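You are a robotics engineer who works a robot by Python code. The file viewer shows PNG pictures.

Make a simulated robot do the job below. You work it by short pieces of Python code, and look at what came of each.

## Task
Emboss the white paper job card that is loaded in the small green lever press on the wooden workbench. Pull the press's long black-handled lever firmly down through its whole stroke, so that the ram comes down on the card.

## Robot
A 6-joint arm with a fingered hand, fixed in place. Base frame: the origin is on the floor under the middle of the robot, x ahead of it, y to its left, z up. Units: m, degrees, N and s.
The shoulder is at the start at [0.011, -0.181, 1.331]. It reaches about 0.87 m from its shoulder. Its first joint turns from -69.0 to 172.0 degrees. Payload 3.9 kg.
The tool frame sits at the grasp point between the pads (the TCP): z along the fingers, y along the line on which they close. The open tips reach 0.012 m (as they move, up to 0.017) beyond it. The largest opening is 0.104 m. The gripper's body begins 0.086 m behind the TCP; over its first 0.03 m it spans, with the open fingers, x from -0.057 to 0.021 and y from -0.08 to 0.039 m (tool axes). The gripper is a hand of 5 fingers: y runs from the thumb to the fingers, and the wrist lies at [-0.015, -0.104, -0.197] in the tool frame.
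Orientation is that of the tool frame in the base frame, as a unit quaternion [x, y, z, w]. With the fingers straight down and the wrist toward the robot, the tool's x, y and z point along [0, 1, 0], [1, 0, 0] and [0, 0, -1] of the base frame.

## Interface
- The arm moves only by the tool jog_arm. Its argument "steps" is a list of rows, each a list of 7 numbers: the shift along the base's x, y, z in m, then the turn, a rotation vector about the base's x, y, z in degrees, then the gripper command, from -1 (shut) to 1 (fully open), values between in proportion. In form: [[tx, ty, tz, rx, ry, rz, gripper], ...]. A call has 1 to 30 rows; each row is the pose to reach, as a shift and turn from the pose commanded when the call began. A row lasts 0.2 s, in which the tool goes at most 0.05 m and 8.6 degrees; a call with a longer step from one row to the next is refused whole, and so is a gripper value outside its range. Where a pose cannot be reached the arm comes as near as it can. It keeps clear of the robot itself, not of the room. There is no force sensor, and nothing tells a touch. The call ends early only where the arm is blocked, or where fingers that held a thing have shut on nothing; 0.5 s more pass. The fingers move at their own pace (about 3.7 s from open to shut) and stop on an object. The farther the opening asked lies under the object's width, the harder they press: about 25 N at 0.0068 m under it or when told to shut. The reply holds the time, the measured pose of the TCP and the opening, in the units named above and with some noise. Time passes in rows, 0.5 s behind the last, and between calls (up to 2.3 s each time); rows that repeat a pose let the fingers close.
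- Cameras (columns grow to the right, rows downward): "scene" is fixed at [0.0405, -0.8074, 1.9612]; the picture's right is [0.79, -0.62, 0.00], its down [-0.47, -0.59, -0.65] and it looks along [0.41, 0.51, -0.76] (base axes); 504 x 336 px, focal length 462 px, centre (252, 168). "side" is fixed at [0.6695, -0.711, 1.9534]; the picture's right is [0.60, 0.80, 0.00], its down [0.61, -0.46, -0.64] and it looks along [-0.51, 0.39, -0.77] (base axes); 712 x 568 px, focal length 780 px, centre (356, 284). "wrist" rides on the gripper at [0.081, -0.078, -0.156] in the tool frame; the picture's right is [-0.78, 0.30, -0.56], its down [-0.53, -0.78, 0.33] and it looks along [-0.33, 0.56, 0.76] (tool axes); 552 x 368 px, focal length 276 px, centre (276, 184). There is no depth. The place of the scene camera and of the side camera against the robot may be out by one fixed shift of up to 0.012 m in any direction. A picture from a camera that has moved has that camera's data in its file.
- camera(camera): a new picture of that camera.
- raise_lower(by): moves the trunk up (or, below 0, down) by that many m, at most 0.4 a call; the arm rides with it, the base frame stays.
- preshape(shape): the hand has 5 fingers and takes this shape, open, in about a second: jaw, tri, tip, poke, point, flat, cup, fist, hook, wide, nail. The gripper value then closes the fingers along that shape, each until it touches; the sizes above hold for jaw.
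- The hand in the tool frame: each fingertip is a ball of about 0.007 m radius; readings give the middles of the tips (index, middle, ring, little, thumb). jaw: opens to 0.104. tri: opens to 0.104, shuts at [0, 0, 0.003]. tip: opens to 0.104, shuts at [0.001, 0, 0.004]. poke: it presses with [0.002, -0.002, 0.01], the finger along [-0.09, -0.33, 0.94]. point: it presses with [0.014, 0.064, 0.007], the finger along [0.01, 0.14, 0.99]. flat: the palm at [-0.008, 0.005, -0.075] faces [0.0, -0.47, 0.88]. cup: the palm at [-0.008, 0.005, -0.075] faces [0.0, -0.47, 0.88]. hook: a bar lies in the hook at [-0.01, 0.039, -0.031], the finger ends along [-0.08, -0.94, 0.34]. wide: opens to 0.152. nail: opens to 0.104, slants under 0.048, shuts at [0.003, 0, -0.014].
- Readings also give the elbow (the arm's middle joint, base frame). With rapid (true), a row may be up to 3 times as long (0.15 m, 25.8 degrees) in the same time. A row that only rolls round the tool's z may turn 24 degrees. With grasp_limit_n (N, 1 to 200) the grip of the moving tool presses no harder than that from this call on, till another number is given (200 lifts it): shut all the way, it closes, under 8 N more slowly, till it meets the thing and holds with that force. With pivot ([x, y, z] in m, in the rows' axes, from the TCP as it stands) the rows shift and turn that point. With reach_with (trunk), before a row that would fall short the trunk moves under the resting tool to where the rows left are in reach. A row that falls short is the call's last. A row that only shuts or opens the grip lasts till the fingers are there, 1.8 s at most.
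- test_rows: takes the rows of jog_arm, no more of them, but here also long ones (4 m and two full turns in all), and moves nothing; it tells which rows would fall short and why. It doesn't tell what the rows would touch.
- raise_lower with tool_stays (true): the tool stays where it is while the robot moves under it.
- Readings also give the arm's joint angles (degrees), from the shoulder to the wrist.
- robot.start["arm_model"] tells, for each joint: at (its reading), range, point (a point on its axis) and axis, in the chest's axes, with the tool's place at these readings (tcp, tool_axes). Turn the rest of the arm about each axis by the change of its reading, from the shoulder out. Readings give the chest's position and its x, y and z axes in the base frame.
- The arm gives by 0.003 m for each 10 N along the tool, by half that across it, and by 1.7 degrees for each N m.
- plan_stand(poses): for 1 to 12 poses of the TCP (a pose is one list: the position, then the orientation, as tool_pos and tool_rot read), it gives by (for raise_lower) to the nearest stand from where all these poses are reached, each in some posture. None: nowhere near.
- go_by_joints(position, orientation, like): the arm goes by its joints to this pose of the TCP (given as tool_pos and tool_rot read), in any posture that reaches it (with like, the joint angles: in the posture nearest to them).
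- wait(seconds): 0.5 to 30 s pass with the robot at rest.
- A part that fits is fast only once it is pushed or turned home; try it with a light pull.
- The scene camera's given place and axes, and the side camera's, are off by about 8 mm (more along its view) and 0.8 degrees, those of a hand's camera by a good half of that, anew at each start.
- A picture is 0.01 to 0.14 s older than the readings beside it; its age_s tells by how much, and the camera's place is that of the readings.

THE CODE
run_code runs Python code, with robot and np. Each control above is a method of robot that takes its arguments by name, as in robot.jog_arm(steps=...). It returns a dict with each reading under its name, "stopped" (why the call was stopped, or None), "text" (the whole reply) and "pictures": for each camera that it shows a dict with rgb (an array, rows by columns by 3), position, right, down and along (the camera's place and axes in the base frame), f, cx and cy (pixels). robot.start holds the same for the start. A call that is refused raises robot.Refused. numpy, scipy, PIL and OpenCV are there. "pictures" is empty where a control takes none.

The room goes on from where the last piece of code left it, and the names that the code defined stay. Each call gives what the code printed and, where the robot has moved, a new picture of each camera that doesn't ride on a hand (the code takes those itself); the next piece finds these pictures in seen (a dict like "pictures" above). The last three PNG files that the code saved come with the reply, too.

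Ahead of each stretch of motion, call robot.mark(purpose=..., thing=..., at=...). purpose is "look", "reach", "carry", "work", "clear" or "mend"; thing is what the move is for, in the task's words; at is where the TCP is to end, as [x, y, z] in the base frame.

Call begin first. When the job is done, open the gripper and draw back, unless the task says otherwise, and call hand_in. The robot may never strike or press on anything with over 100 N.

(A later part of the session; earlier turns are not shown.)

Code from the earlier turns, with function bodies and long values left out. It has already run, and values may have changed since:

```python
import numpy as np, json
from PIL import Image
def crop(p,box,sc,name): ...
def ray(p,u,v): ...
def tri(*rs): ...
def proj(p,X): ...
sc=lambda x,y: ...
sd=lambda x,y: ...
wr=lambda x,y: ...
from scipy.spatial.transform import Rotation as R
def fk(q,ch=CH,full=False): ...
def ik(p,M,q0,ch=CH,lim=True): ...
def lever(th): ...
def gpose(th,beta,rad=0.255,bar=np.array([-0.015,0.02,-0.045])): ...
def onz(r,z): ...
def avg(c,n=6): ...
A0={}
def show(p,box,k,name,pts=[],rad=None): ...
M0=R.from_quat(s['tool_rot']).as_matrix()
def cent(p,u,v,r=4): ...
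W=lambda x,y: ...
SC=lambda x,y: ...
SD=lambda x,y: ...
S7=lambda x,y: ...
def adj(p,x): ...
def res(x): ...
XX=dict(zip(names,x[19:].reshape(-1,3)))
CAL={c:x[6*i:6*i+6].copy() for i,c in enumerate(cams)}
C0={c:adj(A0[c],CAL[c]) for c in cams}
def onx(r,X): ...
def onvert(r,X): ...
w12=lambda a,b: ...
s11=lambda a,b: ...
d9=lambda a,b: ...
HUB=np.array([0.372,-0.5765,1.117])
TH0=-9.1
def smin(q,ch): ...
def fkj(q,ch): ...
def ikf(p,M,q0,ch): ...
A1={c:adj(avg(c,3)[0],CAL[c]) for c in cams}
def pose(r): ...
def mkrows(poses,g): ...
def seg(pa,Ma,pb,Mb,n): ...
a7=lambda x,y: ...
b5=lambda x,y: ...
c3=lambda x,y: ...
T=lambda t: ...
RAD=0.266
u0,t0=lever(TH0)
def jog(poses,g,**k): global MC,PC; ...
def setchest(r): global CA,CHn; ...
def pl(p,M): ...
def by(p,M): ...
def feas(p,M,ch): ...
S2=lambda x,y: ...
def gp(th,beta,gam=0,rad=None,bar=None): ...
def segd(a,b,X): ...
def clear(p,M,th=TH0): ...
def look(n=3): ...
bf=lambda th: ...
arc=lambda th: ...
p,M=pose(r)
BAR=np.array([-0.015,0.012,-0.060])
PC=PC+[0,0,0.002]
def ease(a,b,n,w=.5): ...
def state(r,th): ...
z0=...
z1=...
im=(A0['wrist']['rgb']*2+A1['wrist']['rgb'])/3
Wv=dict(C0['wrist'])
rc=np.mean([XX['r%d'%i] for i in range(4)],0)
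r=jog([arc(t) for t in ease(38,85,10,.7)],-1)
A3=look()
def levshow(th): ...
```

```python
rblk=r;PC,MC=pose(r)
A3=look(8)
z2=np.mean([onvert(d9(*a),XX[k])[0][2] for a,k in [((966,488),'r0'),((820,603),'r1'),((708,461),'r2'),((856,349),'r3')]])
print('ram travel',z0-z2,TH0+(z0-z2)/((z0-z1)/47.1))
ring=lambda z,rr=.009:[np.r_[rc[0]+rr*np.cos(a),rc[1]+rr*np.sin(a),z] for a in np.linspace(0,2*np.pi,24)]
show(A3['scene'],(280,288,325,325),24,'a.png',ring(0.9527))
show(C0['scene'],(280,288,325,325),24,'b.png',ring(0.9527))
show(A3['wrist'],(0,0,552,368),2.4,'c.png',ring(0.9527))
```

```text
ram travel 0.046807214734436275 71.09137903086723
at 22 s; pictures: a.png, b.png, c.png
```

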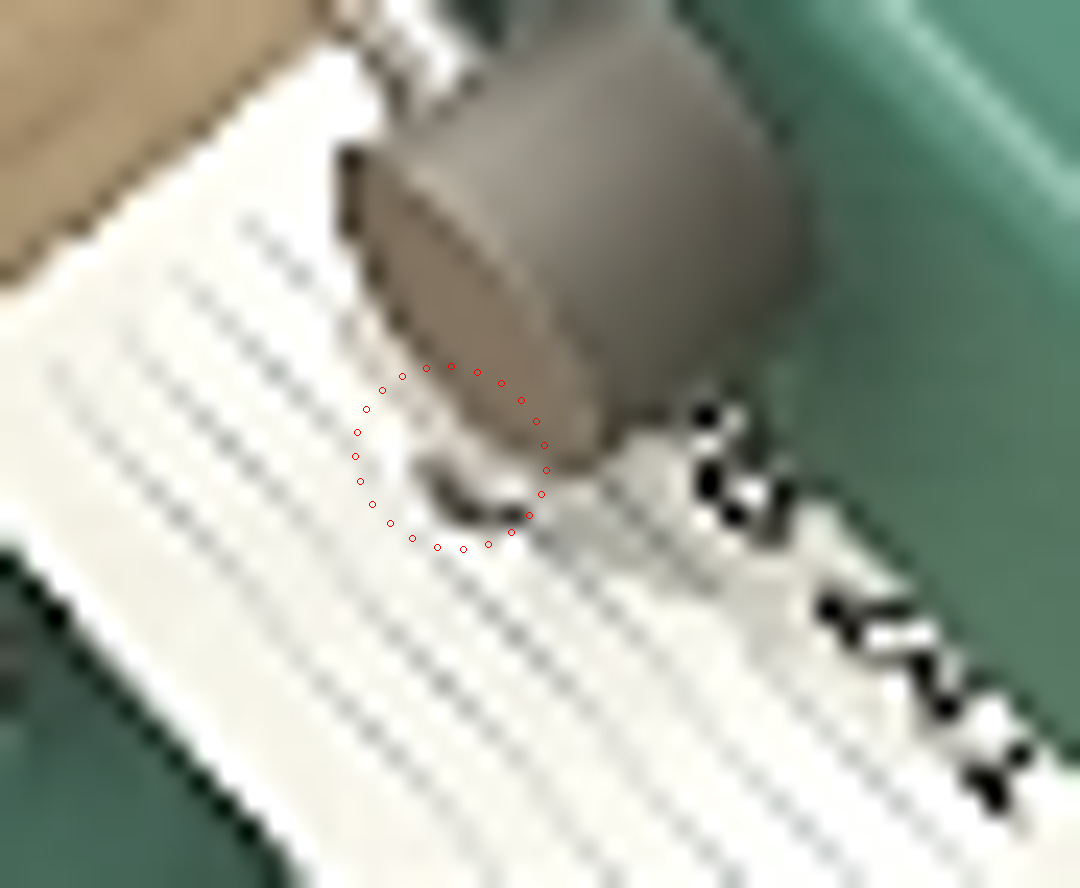

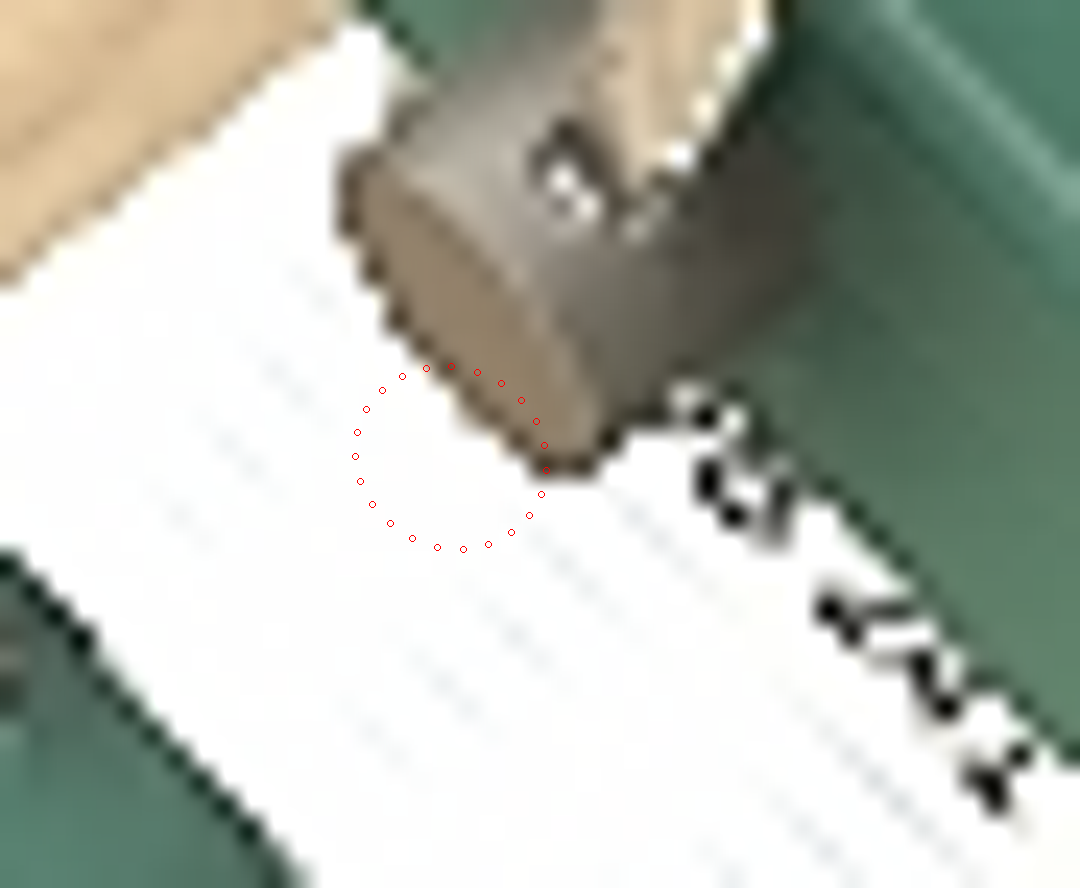

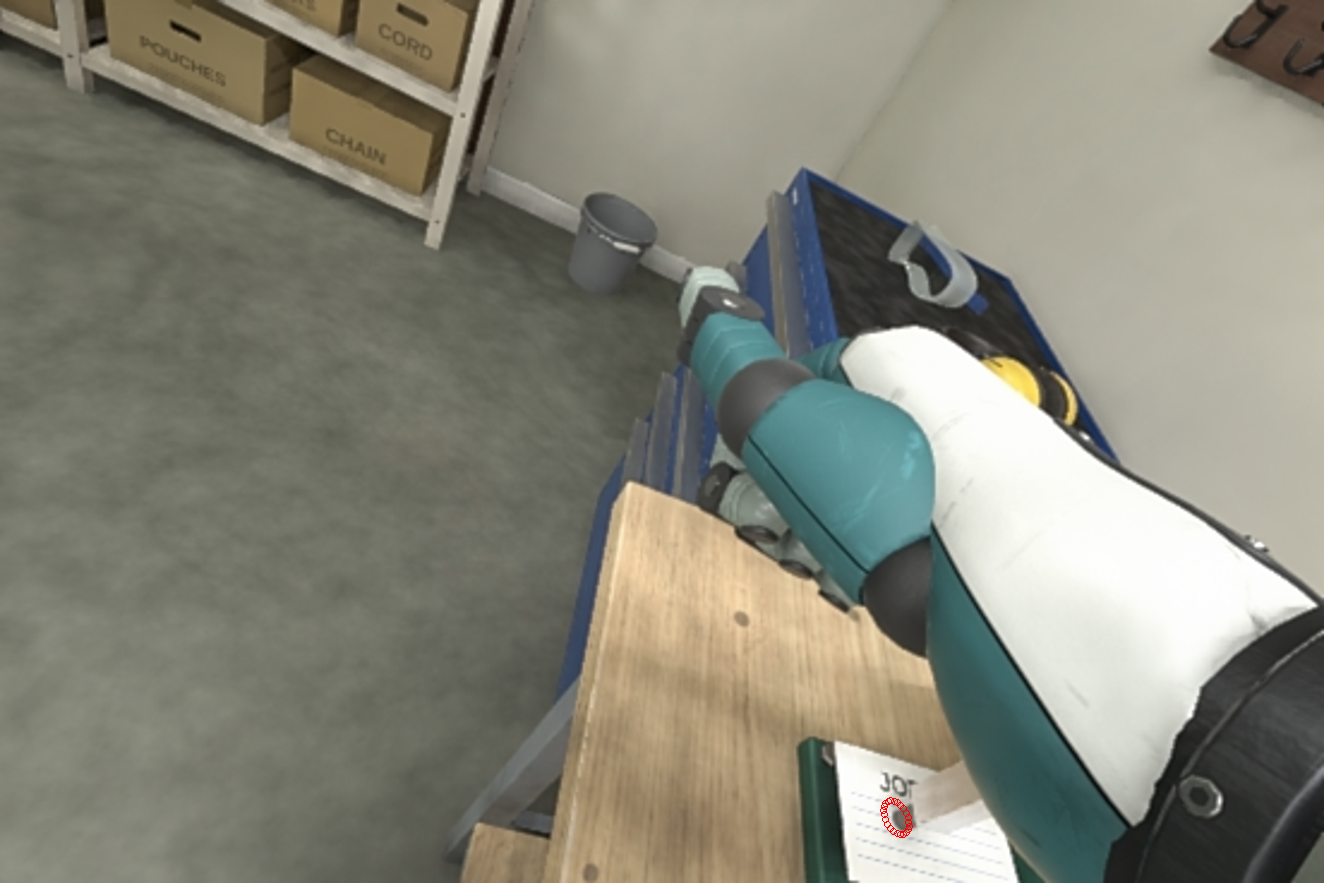

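```python
W3=adj(A3['wrist'],np.r_[pose(rblk)[1]@M0.T@CAL['wrist'][:3],pose(rblk)[1]@M0.T@CAL['wrist'][3:]])
show(W3,(330,300,430,368),13,'a.png')
show(W3,(360,322,400,356),30,'b.png',[np.r_[rc[:2],z] for z in [0.9527,0.9627,0.9727,0.9827]]+[np.r_[XX[k][:2],0.9827] for k in ['r0','r3','r2']])
show(A3['scene'],(290,298,312,316),48,'c.png',[np.r_[rc[:2],z] for z in [0.9527,0.9627,0.9727,0.9827]]+[np.r_[XX[k][:2],0.9827] for k in ['r1','r3','r2']])
```

```text
at 22 s; pictures: a.png, b.png, c.png
```

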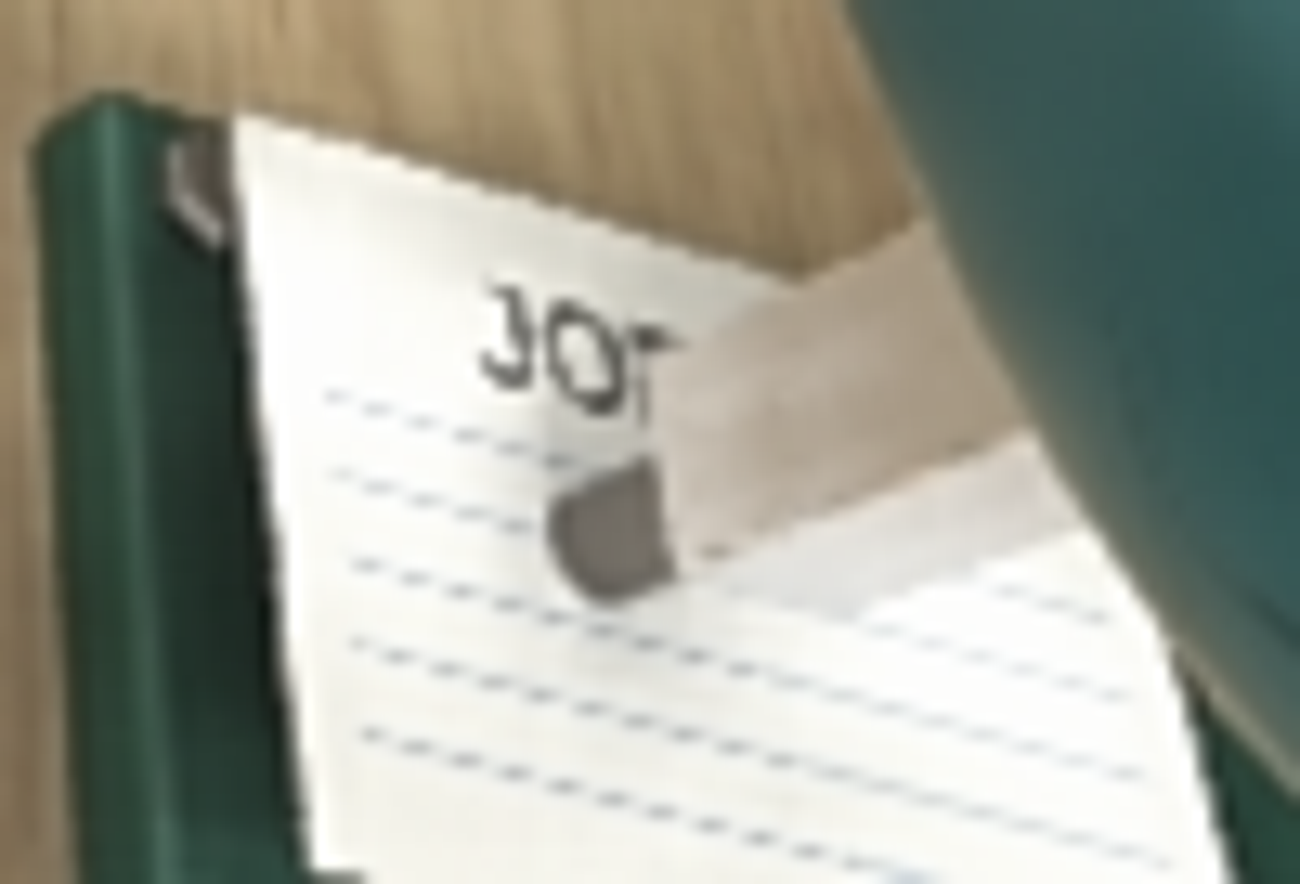

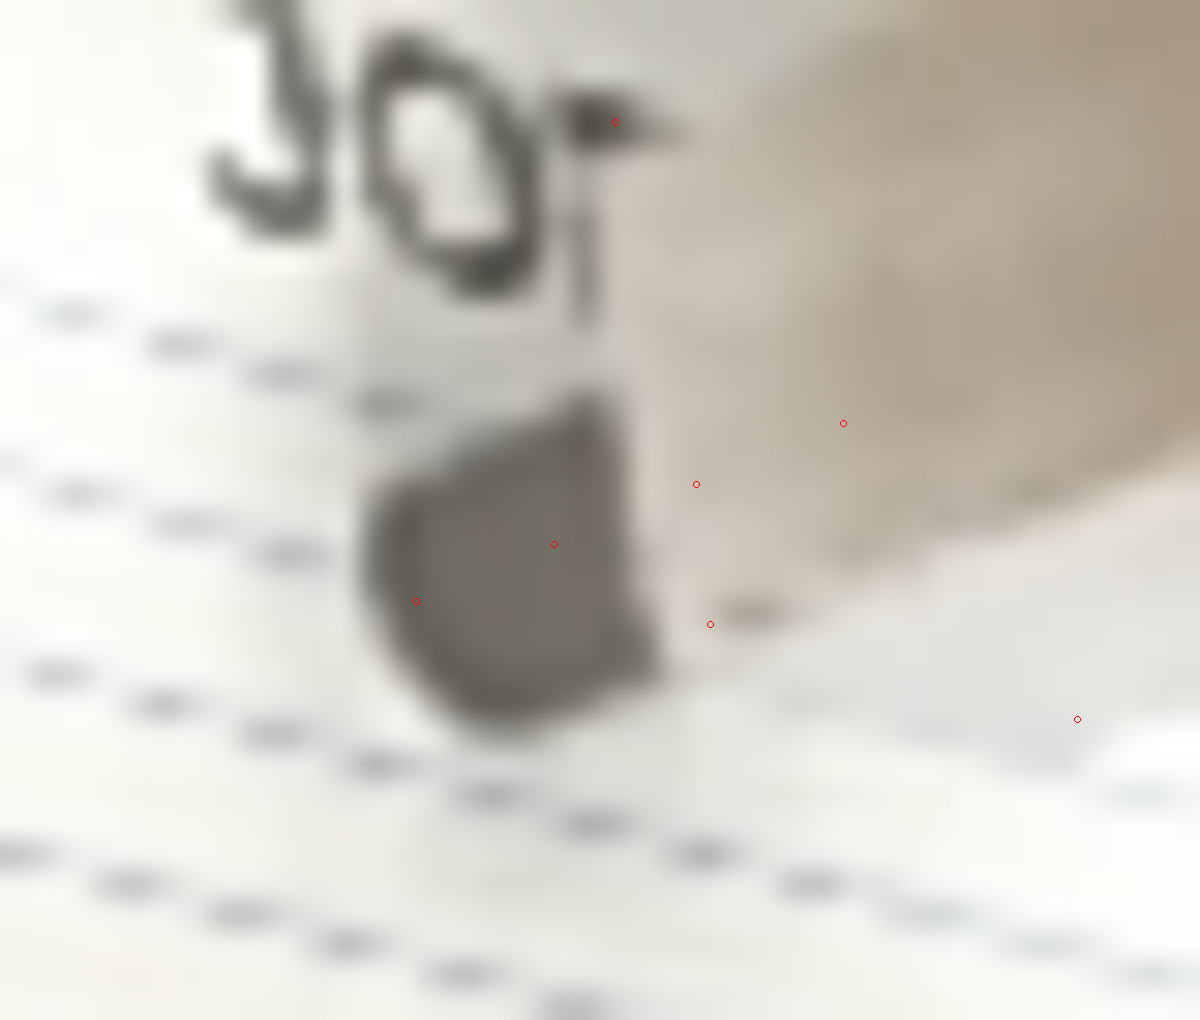

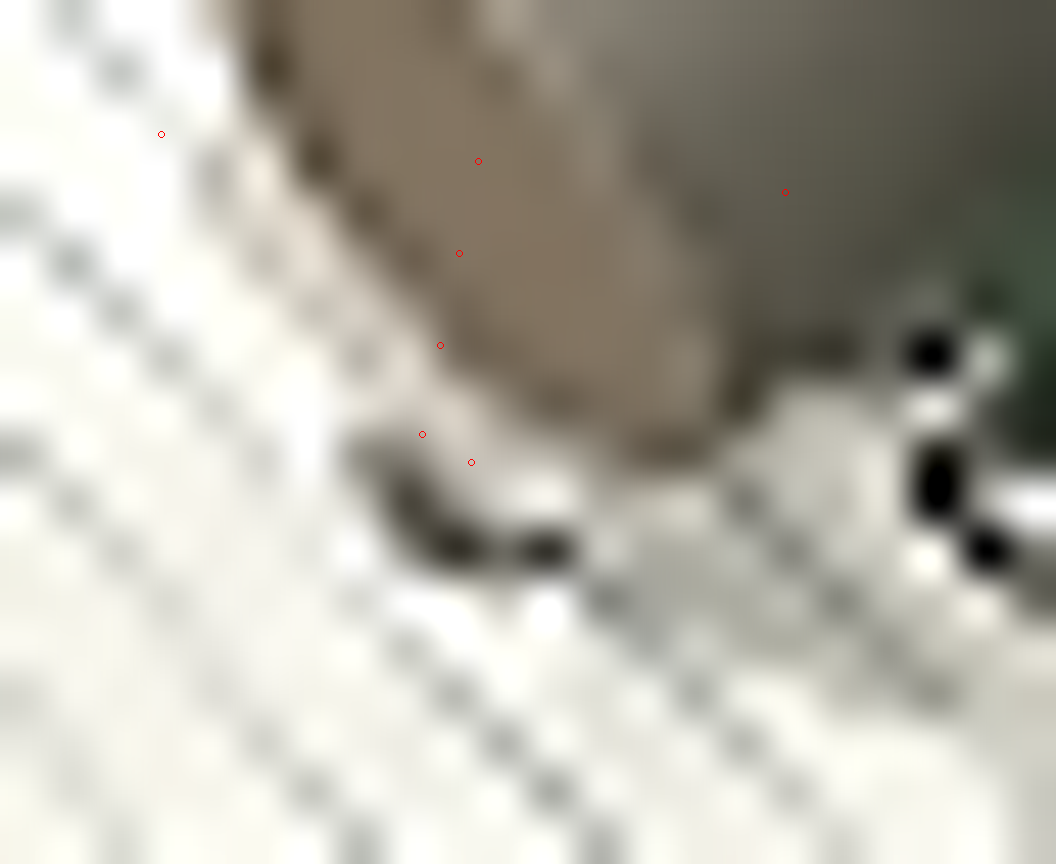

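```python
PB,MB=PC.copy(),MC.copy();cB=PB+MB@BAR
def push(d): return HUB+R.from_rotvec([-np.radians(d),0,0]).apply(cB-HUB)-MB@BAR,MB
import cv2
def ramz(A):
    im=A['side']['rgb'][505:565,320:368];im=cv2.resize(im.astype(np.float32),None,fx=8,fy=8,interpolation=cv2.INTER_LINEAR).min(2)
    m=(im>205).astype(np.uint8);n,lab,st,ce=cv2.connectedComponentsWithStats(m);i=1+st[1:,4].argmax()
    return onvert(ray(A['side'],320+(ce[i][0]+.5)/8,505+(ce[i][1]+.5)/8),rc)[0][2]
zr0=ramz(C0);print('travel before',zr0-ramz(A3))
robot.mark(purpose='work',thing="the press's black-handled lever",at=[float(v) for v in push(2.4)[0]])
r=jog([push(d) for d in [.7,1.4,2.0,2.4]],-1);state(r,71.34+2.4)
A4=look();print('travel now',zr0-ramz(A4))
show(A4['wrist'],(330,300,430,368),13,'a.png')
show(A4['side'],(250,490,390,568),9,'b.png')
```

```text
travel before 0.04685686246695986
clock: 22.9
tool_pos: [0.3775, -0.2934, 1.146]
tool_rot: [0.725, 0.665, 0.177, 0.023]
opening: 0.014
shape: hook
fingertips: [[0.0067, 0.0031, -0.0459], [-0.0097, 0.0032, -0.0414], [-0.027, 0.0023, -0.0409], [-0.0445, 0.0111, -0.038], [0.0403, 0.0525, -0.0431]]
joint angles: [59.5, 124.5, 0.0, 110.1, -55.5, 65.8, -152.1]
elbow: [-0.0153, -0.4538, 1.1465]
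joints allow a turn about the tool's z of: [40.0, -20.0]
trunk travel left (down, up): [-0.114, 0.343]
chest position: [0.0512, -0.0018, 0.9988]
chest axes: [[0.9535, 0.0007, -0.3013], [0.0001, 1.0, 0.0026], [0.3013, -0.0025, 0.9535]]
stopped None err [ 0.0013 -0.0033  0.0098] [ 0.0828 -0.4044 -0.1158]
hand angle 71.56 lag t -0.0102 radial 0.0026 x -0.0011
travel now 0.04706000077676653
at 23 s; pictures: scene, side, a.png, b.png
```

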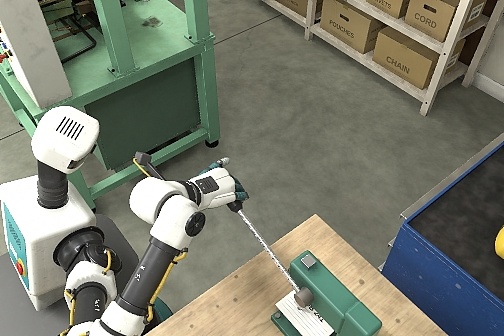

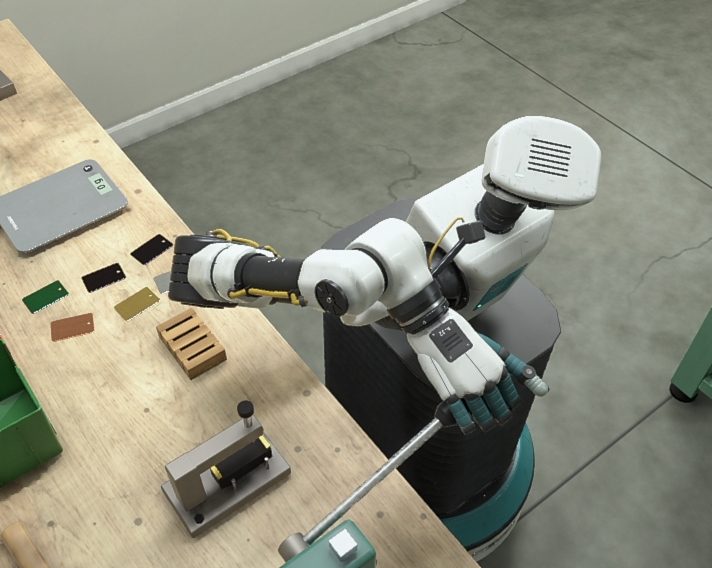

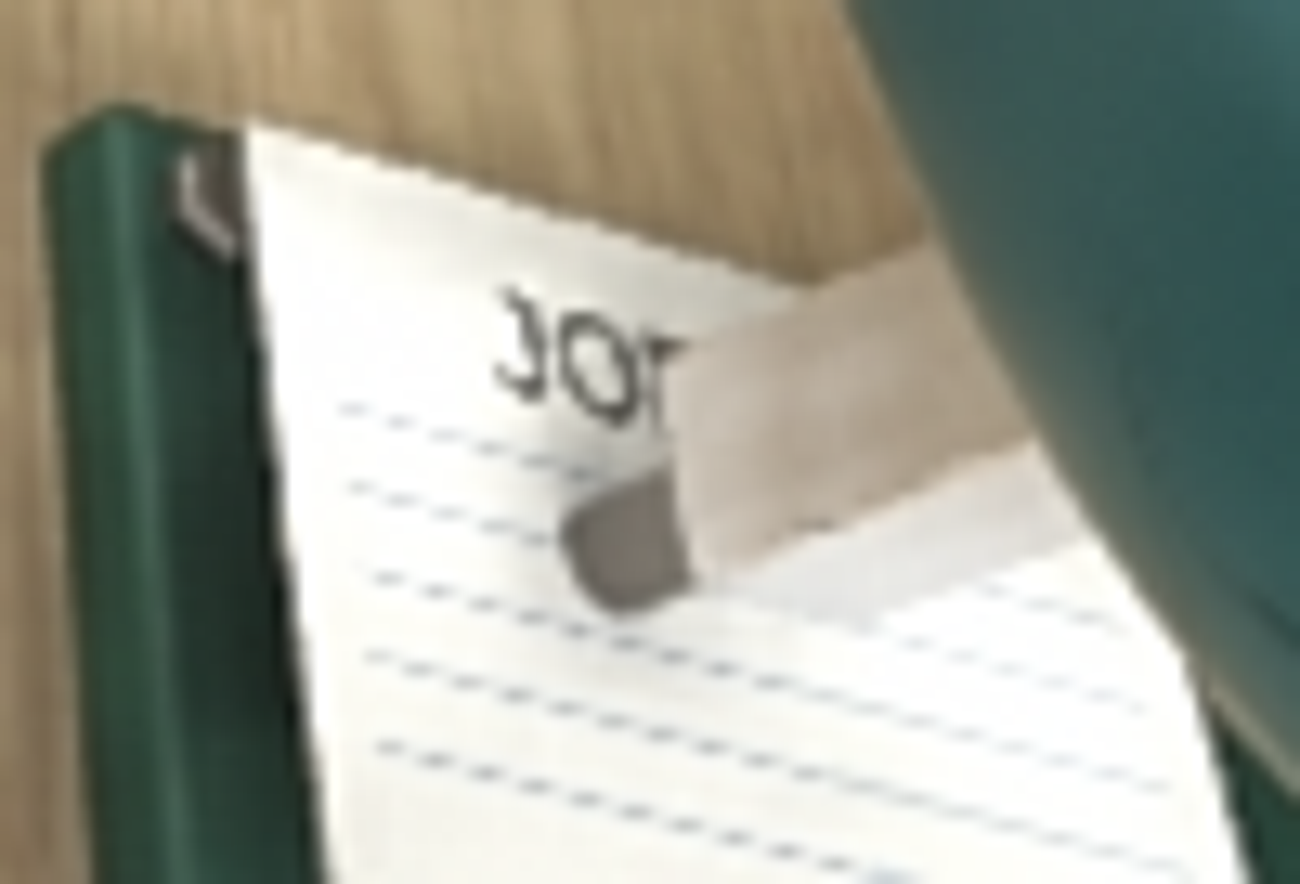

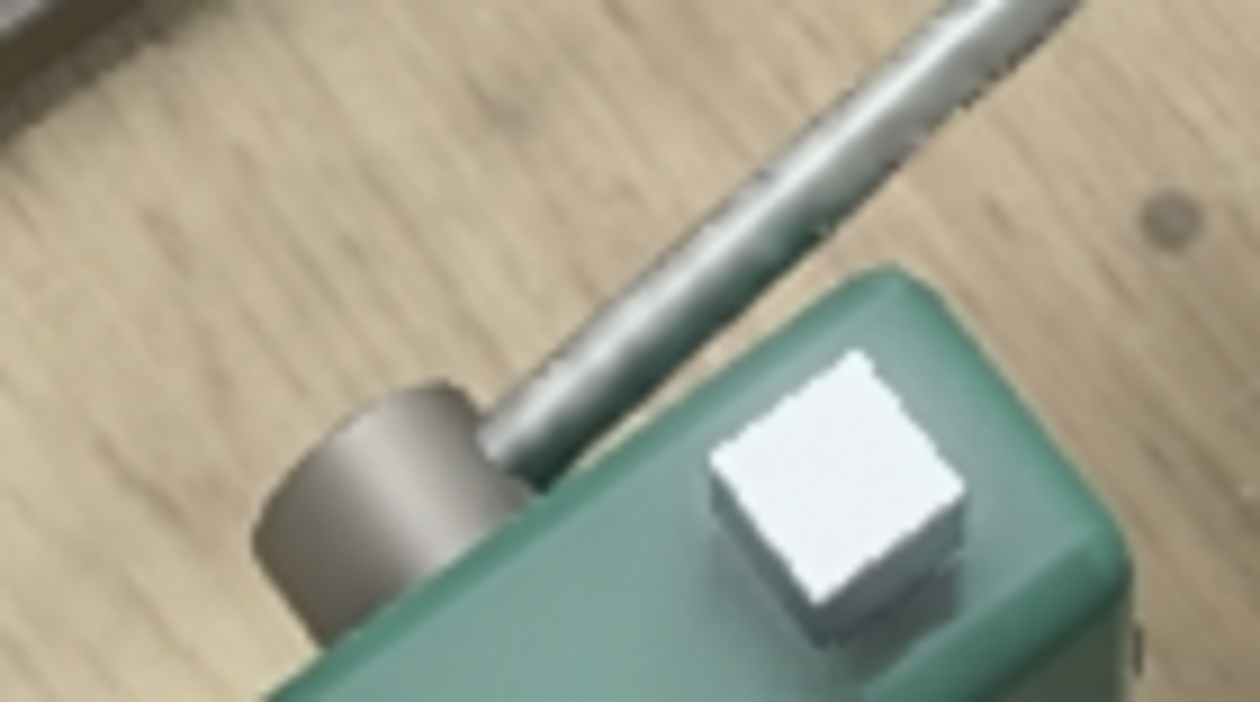

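```python
rpush=r
W4=avg('wrist',10)[0]
show(W4,(325,295,440,368),11,'a.png')
show(W4,(364,326,396,354),36,'b.png')
show(A1['wrist'],(210,250,320,335),11,'c.png')
print(W4['position'])
```

```text
[ 0.262  -0.2377  1.2889]
at 23 s; pictures: a.png, b.png, c.png
```

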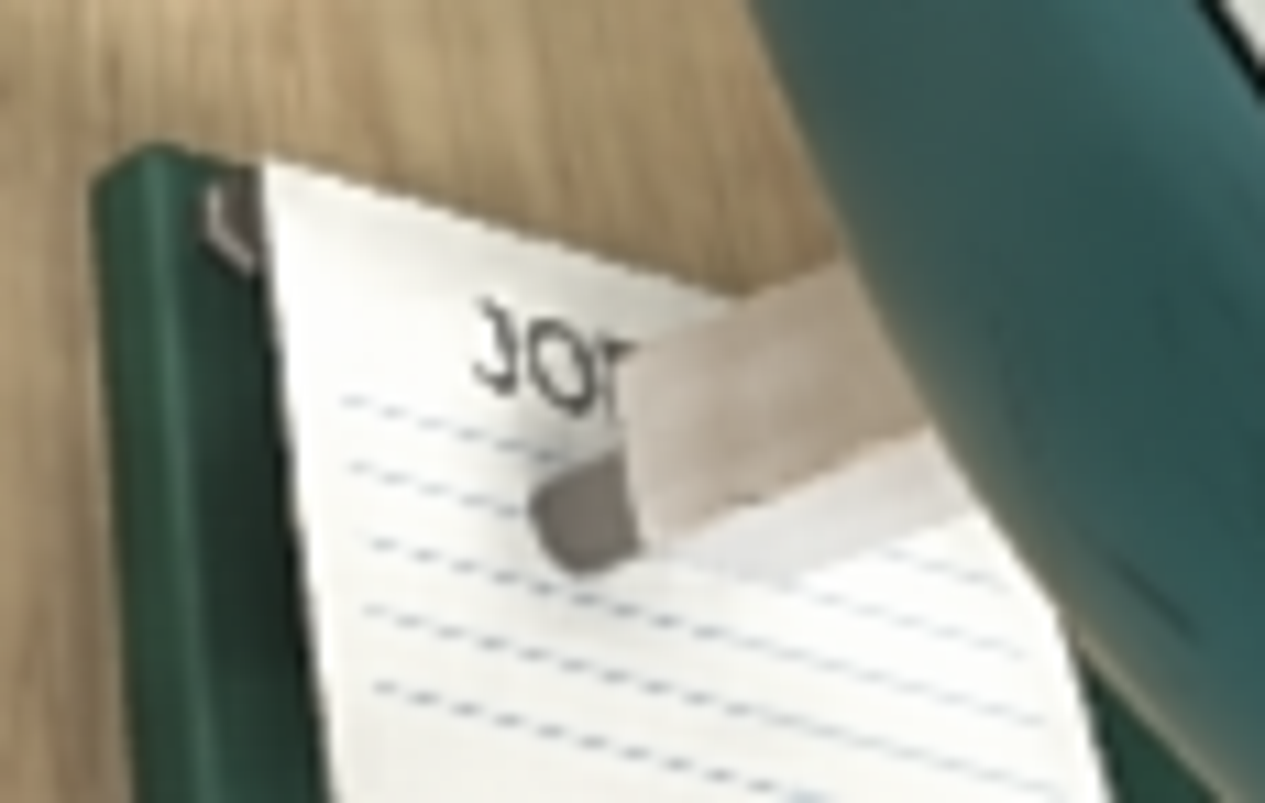

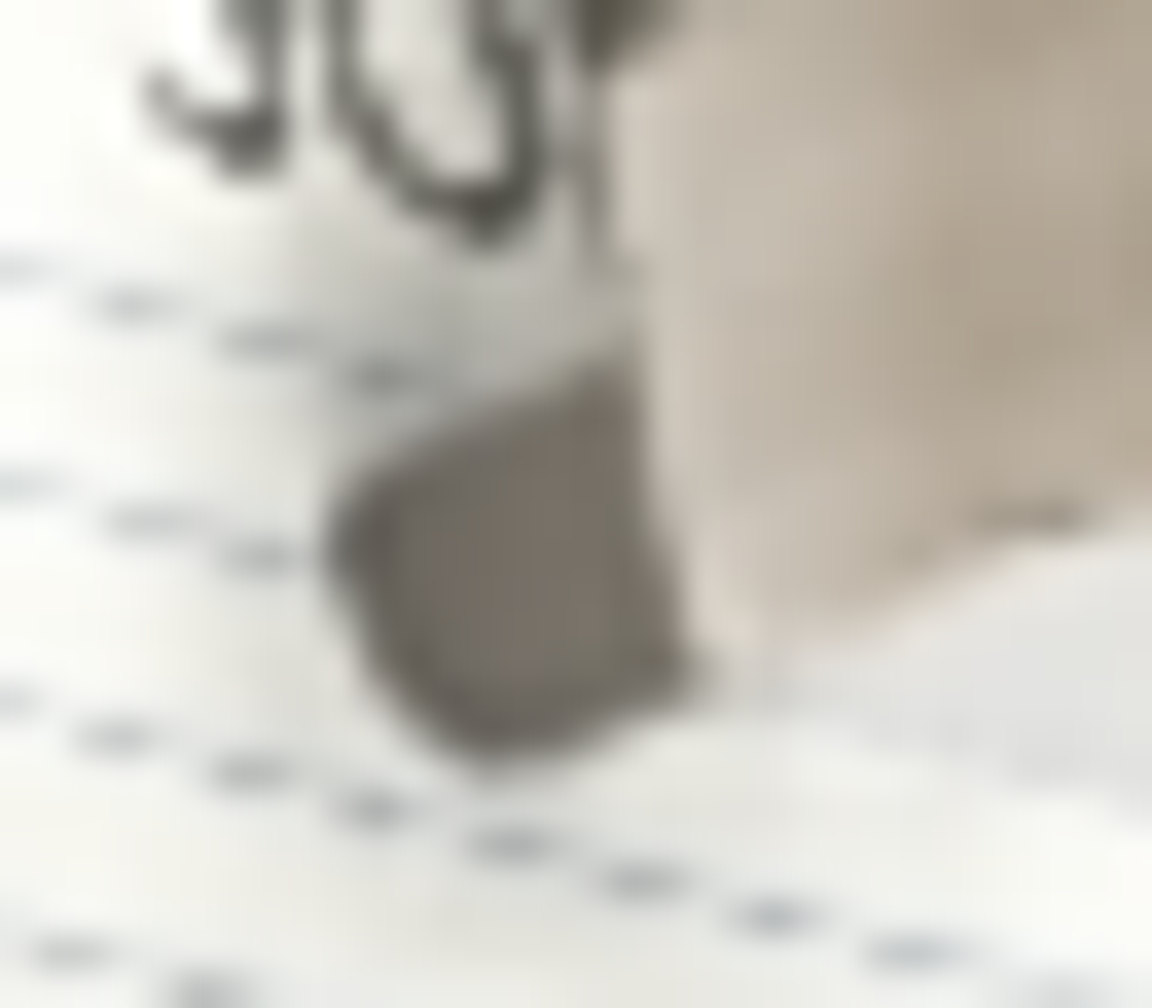

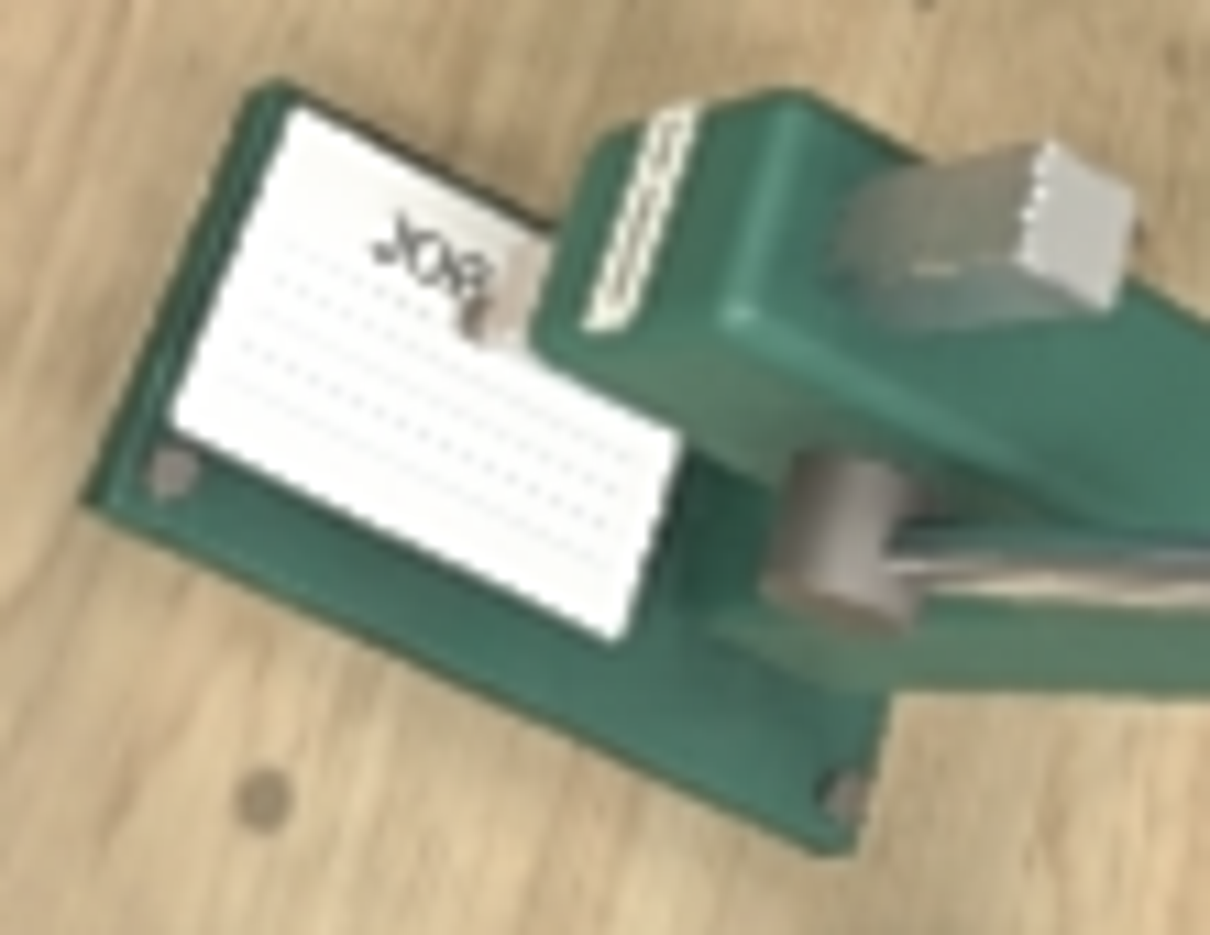

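```python
S4=adj(avg('scene',10)[0],CAL['scene'])
Mw=pose(rpush)[1];W4a=adj(W4,np.r_[Mw@M0.T@CAL['wrist'][:3],Mw@M0.T@CAL['wrist'][3:]])
def rect(p,z=0.9527):
    ys=-0.49-np.arange(800)*1e-4;xs=0.44-np.arange(700)*1e-4
    Y,X=np.meshgrid(ys,xs);d=np.stack([X,Y,X*0+z],-1)-p['position'];zz=d@p['along']
    u=p['cx']+p['f']*(d@p['right'])/zz-.5;v=p['cy']+p['f']*(d@p['down'])/zz-.5
    im=cv2.remap(p['rgb'].astype(np.float32),u.astype(np.float32),v.astype(np.float32),cv2.INTER_CUBIC)
    im=np.ascontiguousarray(np.clip(im,0,255).astype(np.uint8))
    cv2.circle(im,(int((-0.49-rc[1])*1e4),int((0.44-rc[0])*1e4)),60,(255,0,0),1);return im
Image.fromarray(np.hstack([rect(W4a),rect(S4)])).save('a.png')
```

```text
at 23 s; pictures: a.png
```

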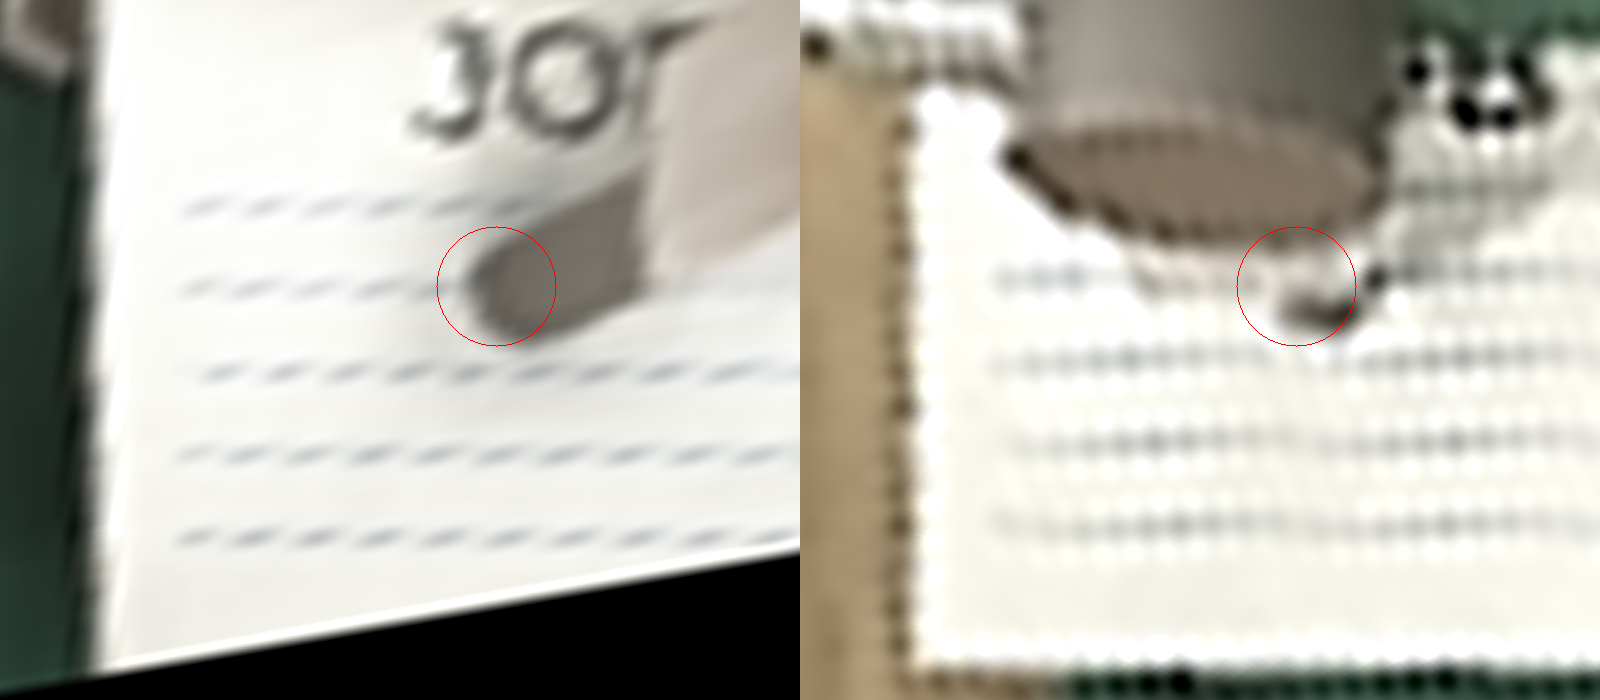

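```python
robot.mark(purpose='work',thing="the press's black-handled lever",at=[float(v) for v in push(3.4)[0]])
r=jog([push(d) for d in [2.9,3.4]],-1);state(r,71.34+3.4)
if r['stopped']: PC,MC=pose(r)
A5=look();print('travel now',zr0-ramz(A5))
show(A5['wrist'],(330,300,430,368),13,'a.png')
```

```text
clock: 23.5
tool_pos: [0.3775, -0.2931, 1.1457]
tool_rot: [0.725, 0.665, 0.178, 0.024]
opening: 0.0139
shape: hook
fingertips: [[0.0068, 0.0032, -0.0466], [-0.0097, 0.0032, -0.0414], [-0.0272, 0.0015, -0.0413], [-0.0445, 0.0111, -0.038], [0.0403, 0.0525, -0.0431]]
joint angles: [59.6, 124.4, 0.0, 110.3, -55.6, 65.7, -151.9]
elbow: [-0.0168, -0.4571, 1.1485]
joints allow a turn about the tool's z of: [40.0, -20.0]
trunk travel left (down, up): [-0.114, 0.343]
chest position: [0.051, -0.002, 0.9989]
chest axes: [[0.9536, 0.0008, -0.3012], [0.0001, 1.0, 0.0028], [0.3012, -0.0027, 0.9536]]
stopped None err [ 0.0013 -0.0043  0.014 ] [ 0.076  -0.5637 -0.1333]
hand angle 71.65 lag t -0.0145 radial 0.0026 x -0.0012
travel now 0.04713108886575079
at 23 s; pictures: scene, side, a.png
```

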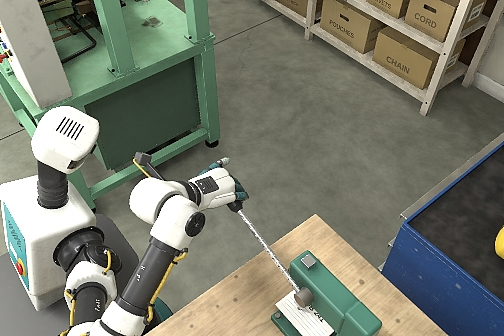

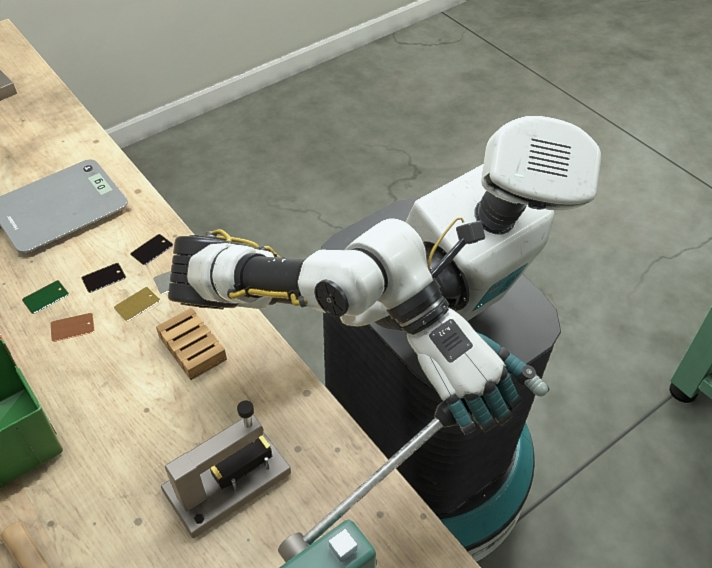

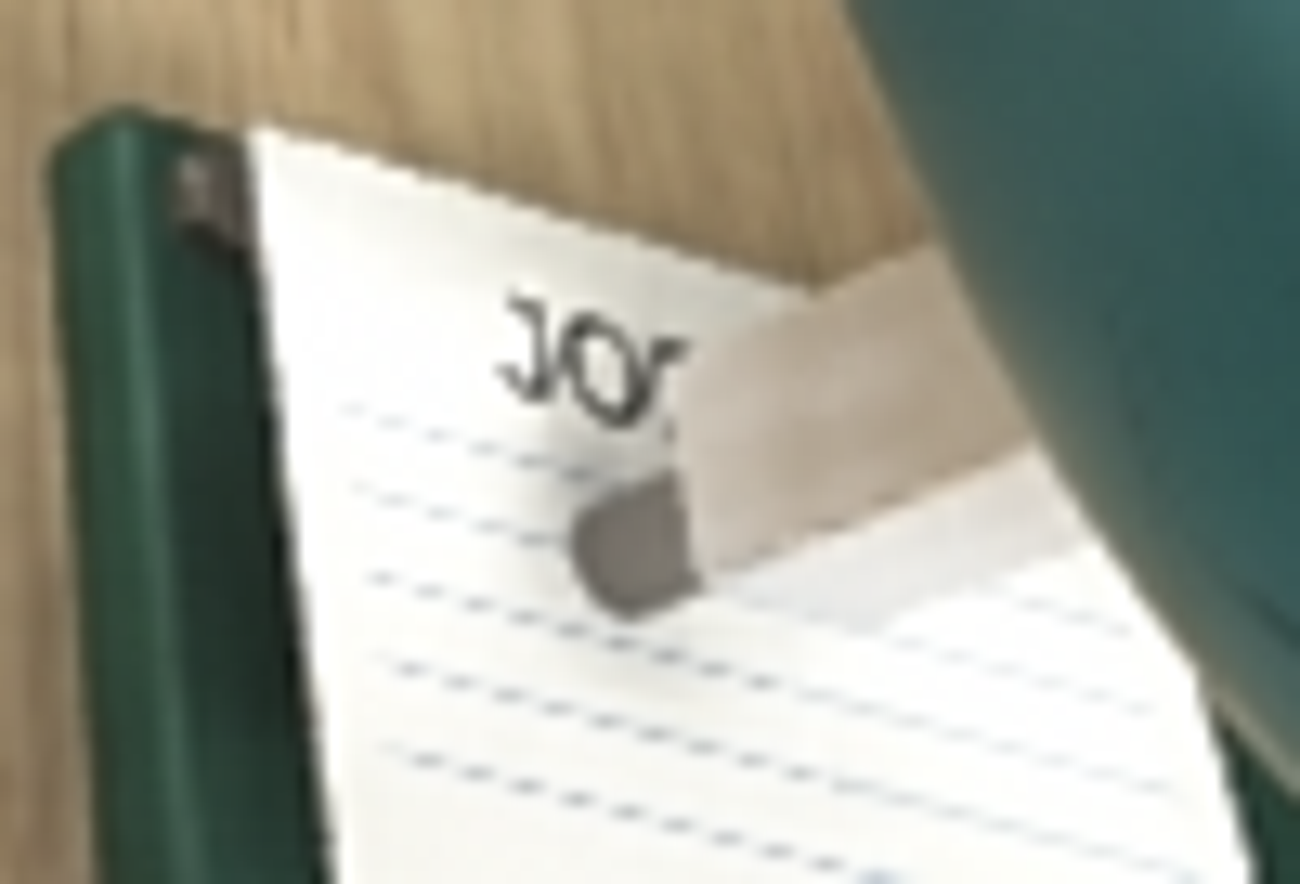

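```python
pe_=push(-2.6)[0]+[0.006,0,0]
robot.mark(purpose='clear',thing="the press's black-handled lever",at=[float(v) for v in pe_])
r=jog([push(2.2),push(1.2),push(0.4),(push(-0.3)[0]+[.001,0,0],MB),(push(-1.0)[0]+[.003,0,0],MB),(push(-1.8)[0]+[.0045,0,0],MB),(pe_,MB)],1);state(r,71.34-2.6)
A5=look();print('travel now',zr0-ramz(A5))
show(A5['wrist'],(330,300,430,368),13,'a.png')
show(A5['side'],(270,300,560,568),4,'b.png')
show(A5['scene'],(160,150,400,336),5,'c.png')
```

```text
clock: 25.2
tool_pos: [0.3816, -0.2977, 1.1585]
tool_rot: [0.726, 0.665, 0.175, 0.025]
opening: 0.04
shape: hook
fingertips: [[0.008, 0.0333, -0.0171], [-0.0094, 0.0377, -0.0106], [-0.029, 0.031, -0.0165], [-0.0471, 0.0202, -0.0301], [0.0491, 0.0486, -0.0419]]
joint angles: [57.2, 127.6, 0.0, 107.3, -52.1, 64.6, -155.3]
elbow: [-0.0161, -0.4445, 1.1595]
joints allow a turn about the tool's z of: [30.0, -10.0]
trunk travel left (down, up): [-0.114, 0.343]
chest position: [0.0509, -0.0028, 0.9975]
chest axes: [[0.9533, 0.001, -0.3019], [0.0, 1.0, 0.0034], [0.3019, -0.0032, 0.9533]]
stopped None err [-0.0006 -0.      0.    ] [-0.2336 -0.3707 -0.2367]
hand angle 68.74 lag t 0.0000 radial 0.0034 x 0.0030
travel now 0.0458086564127127
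at 25 s; pictures: scene, side, a.png, b.png, c.png
```

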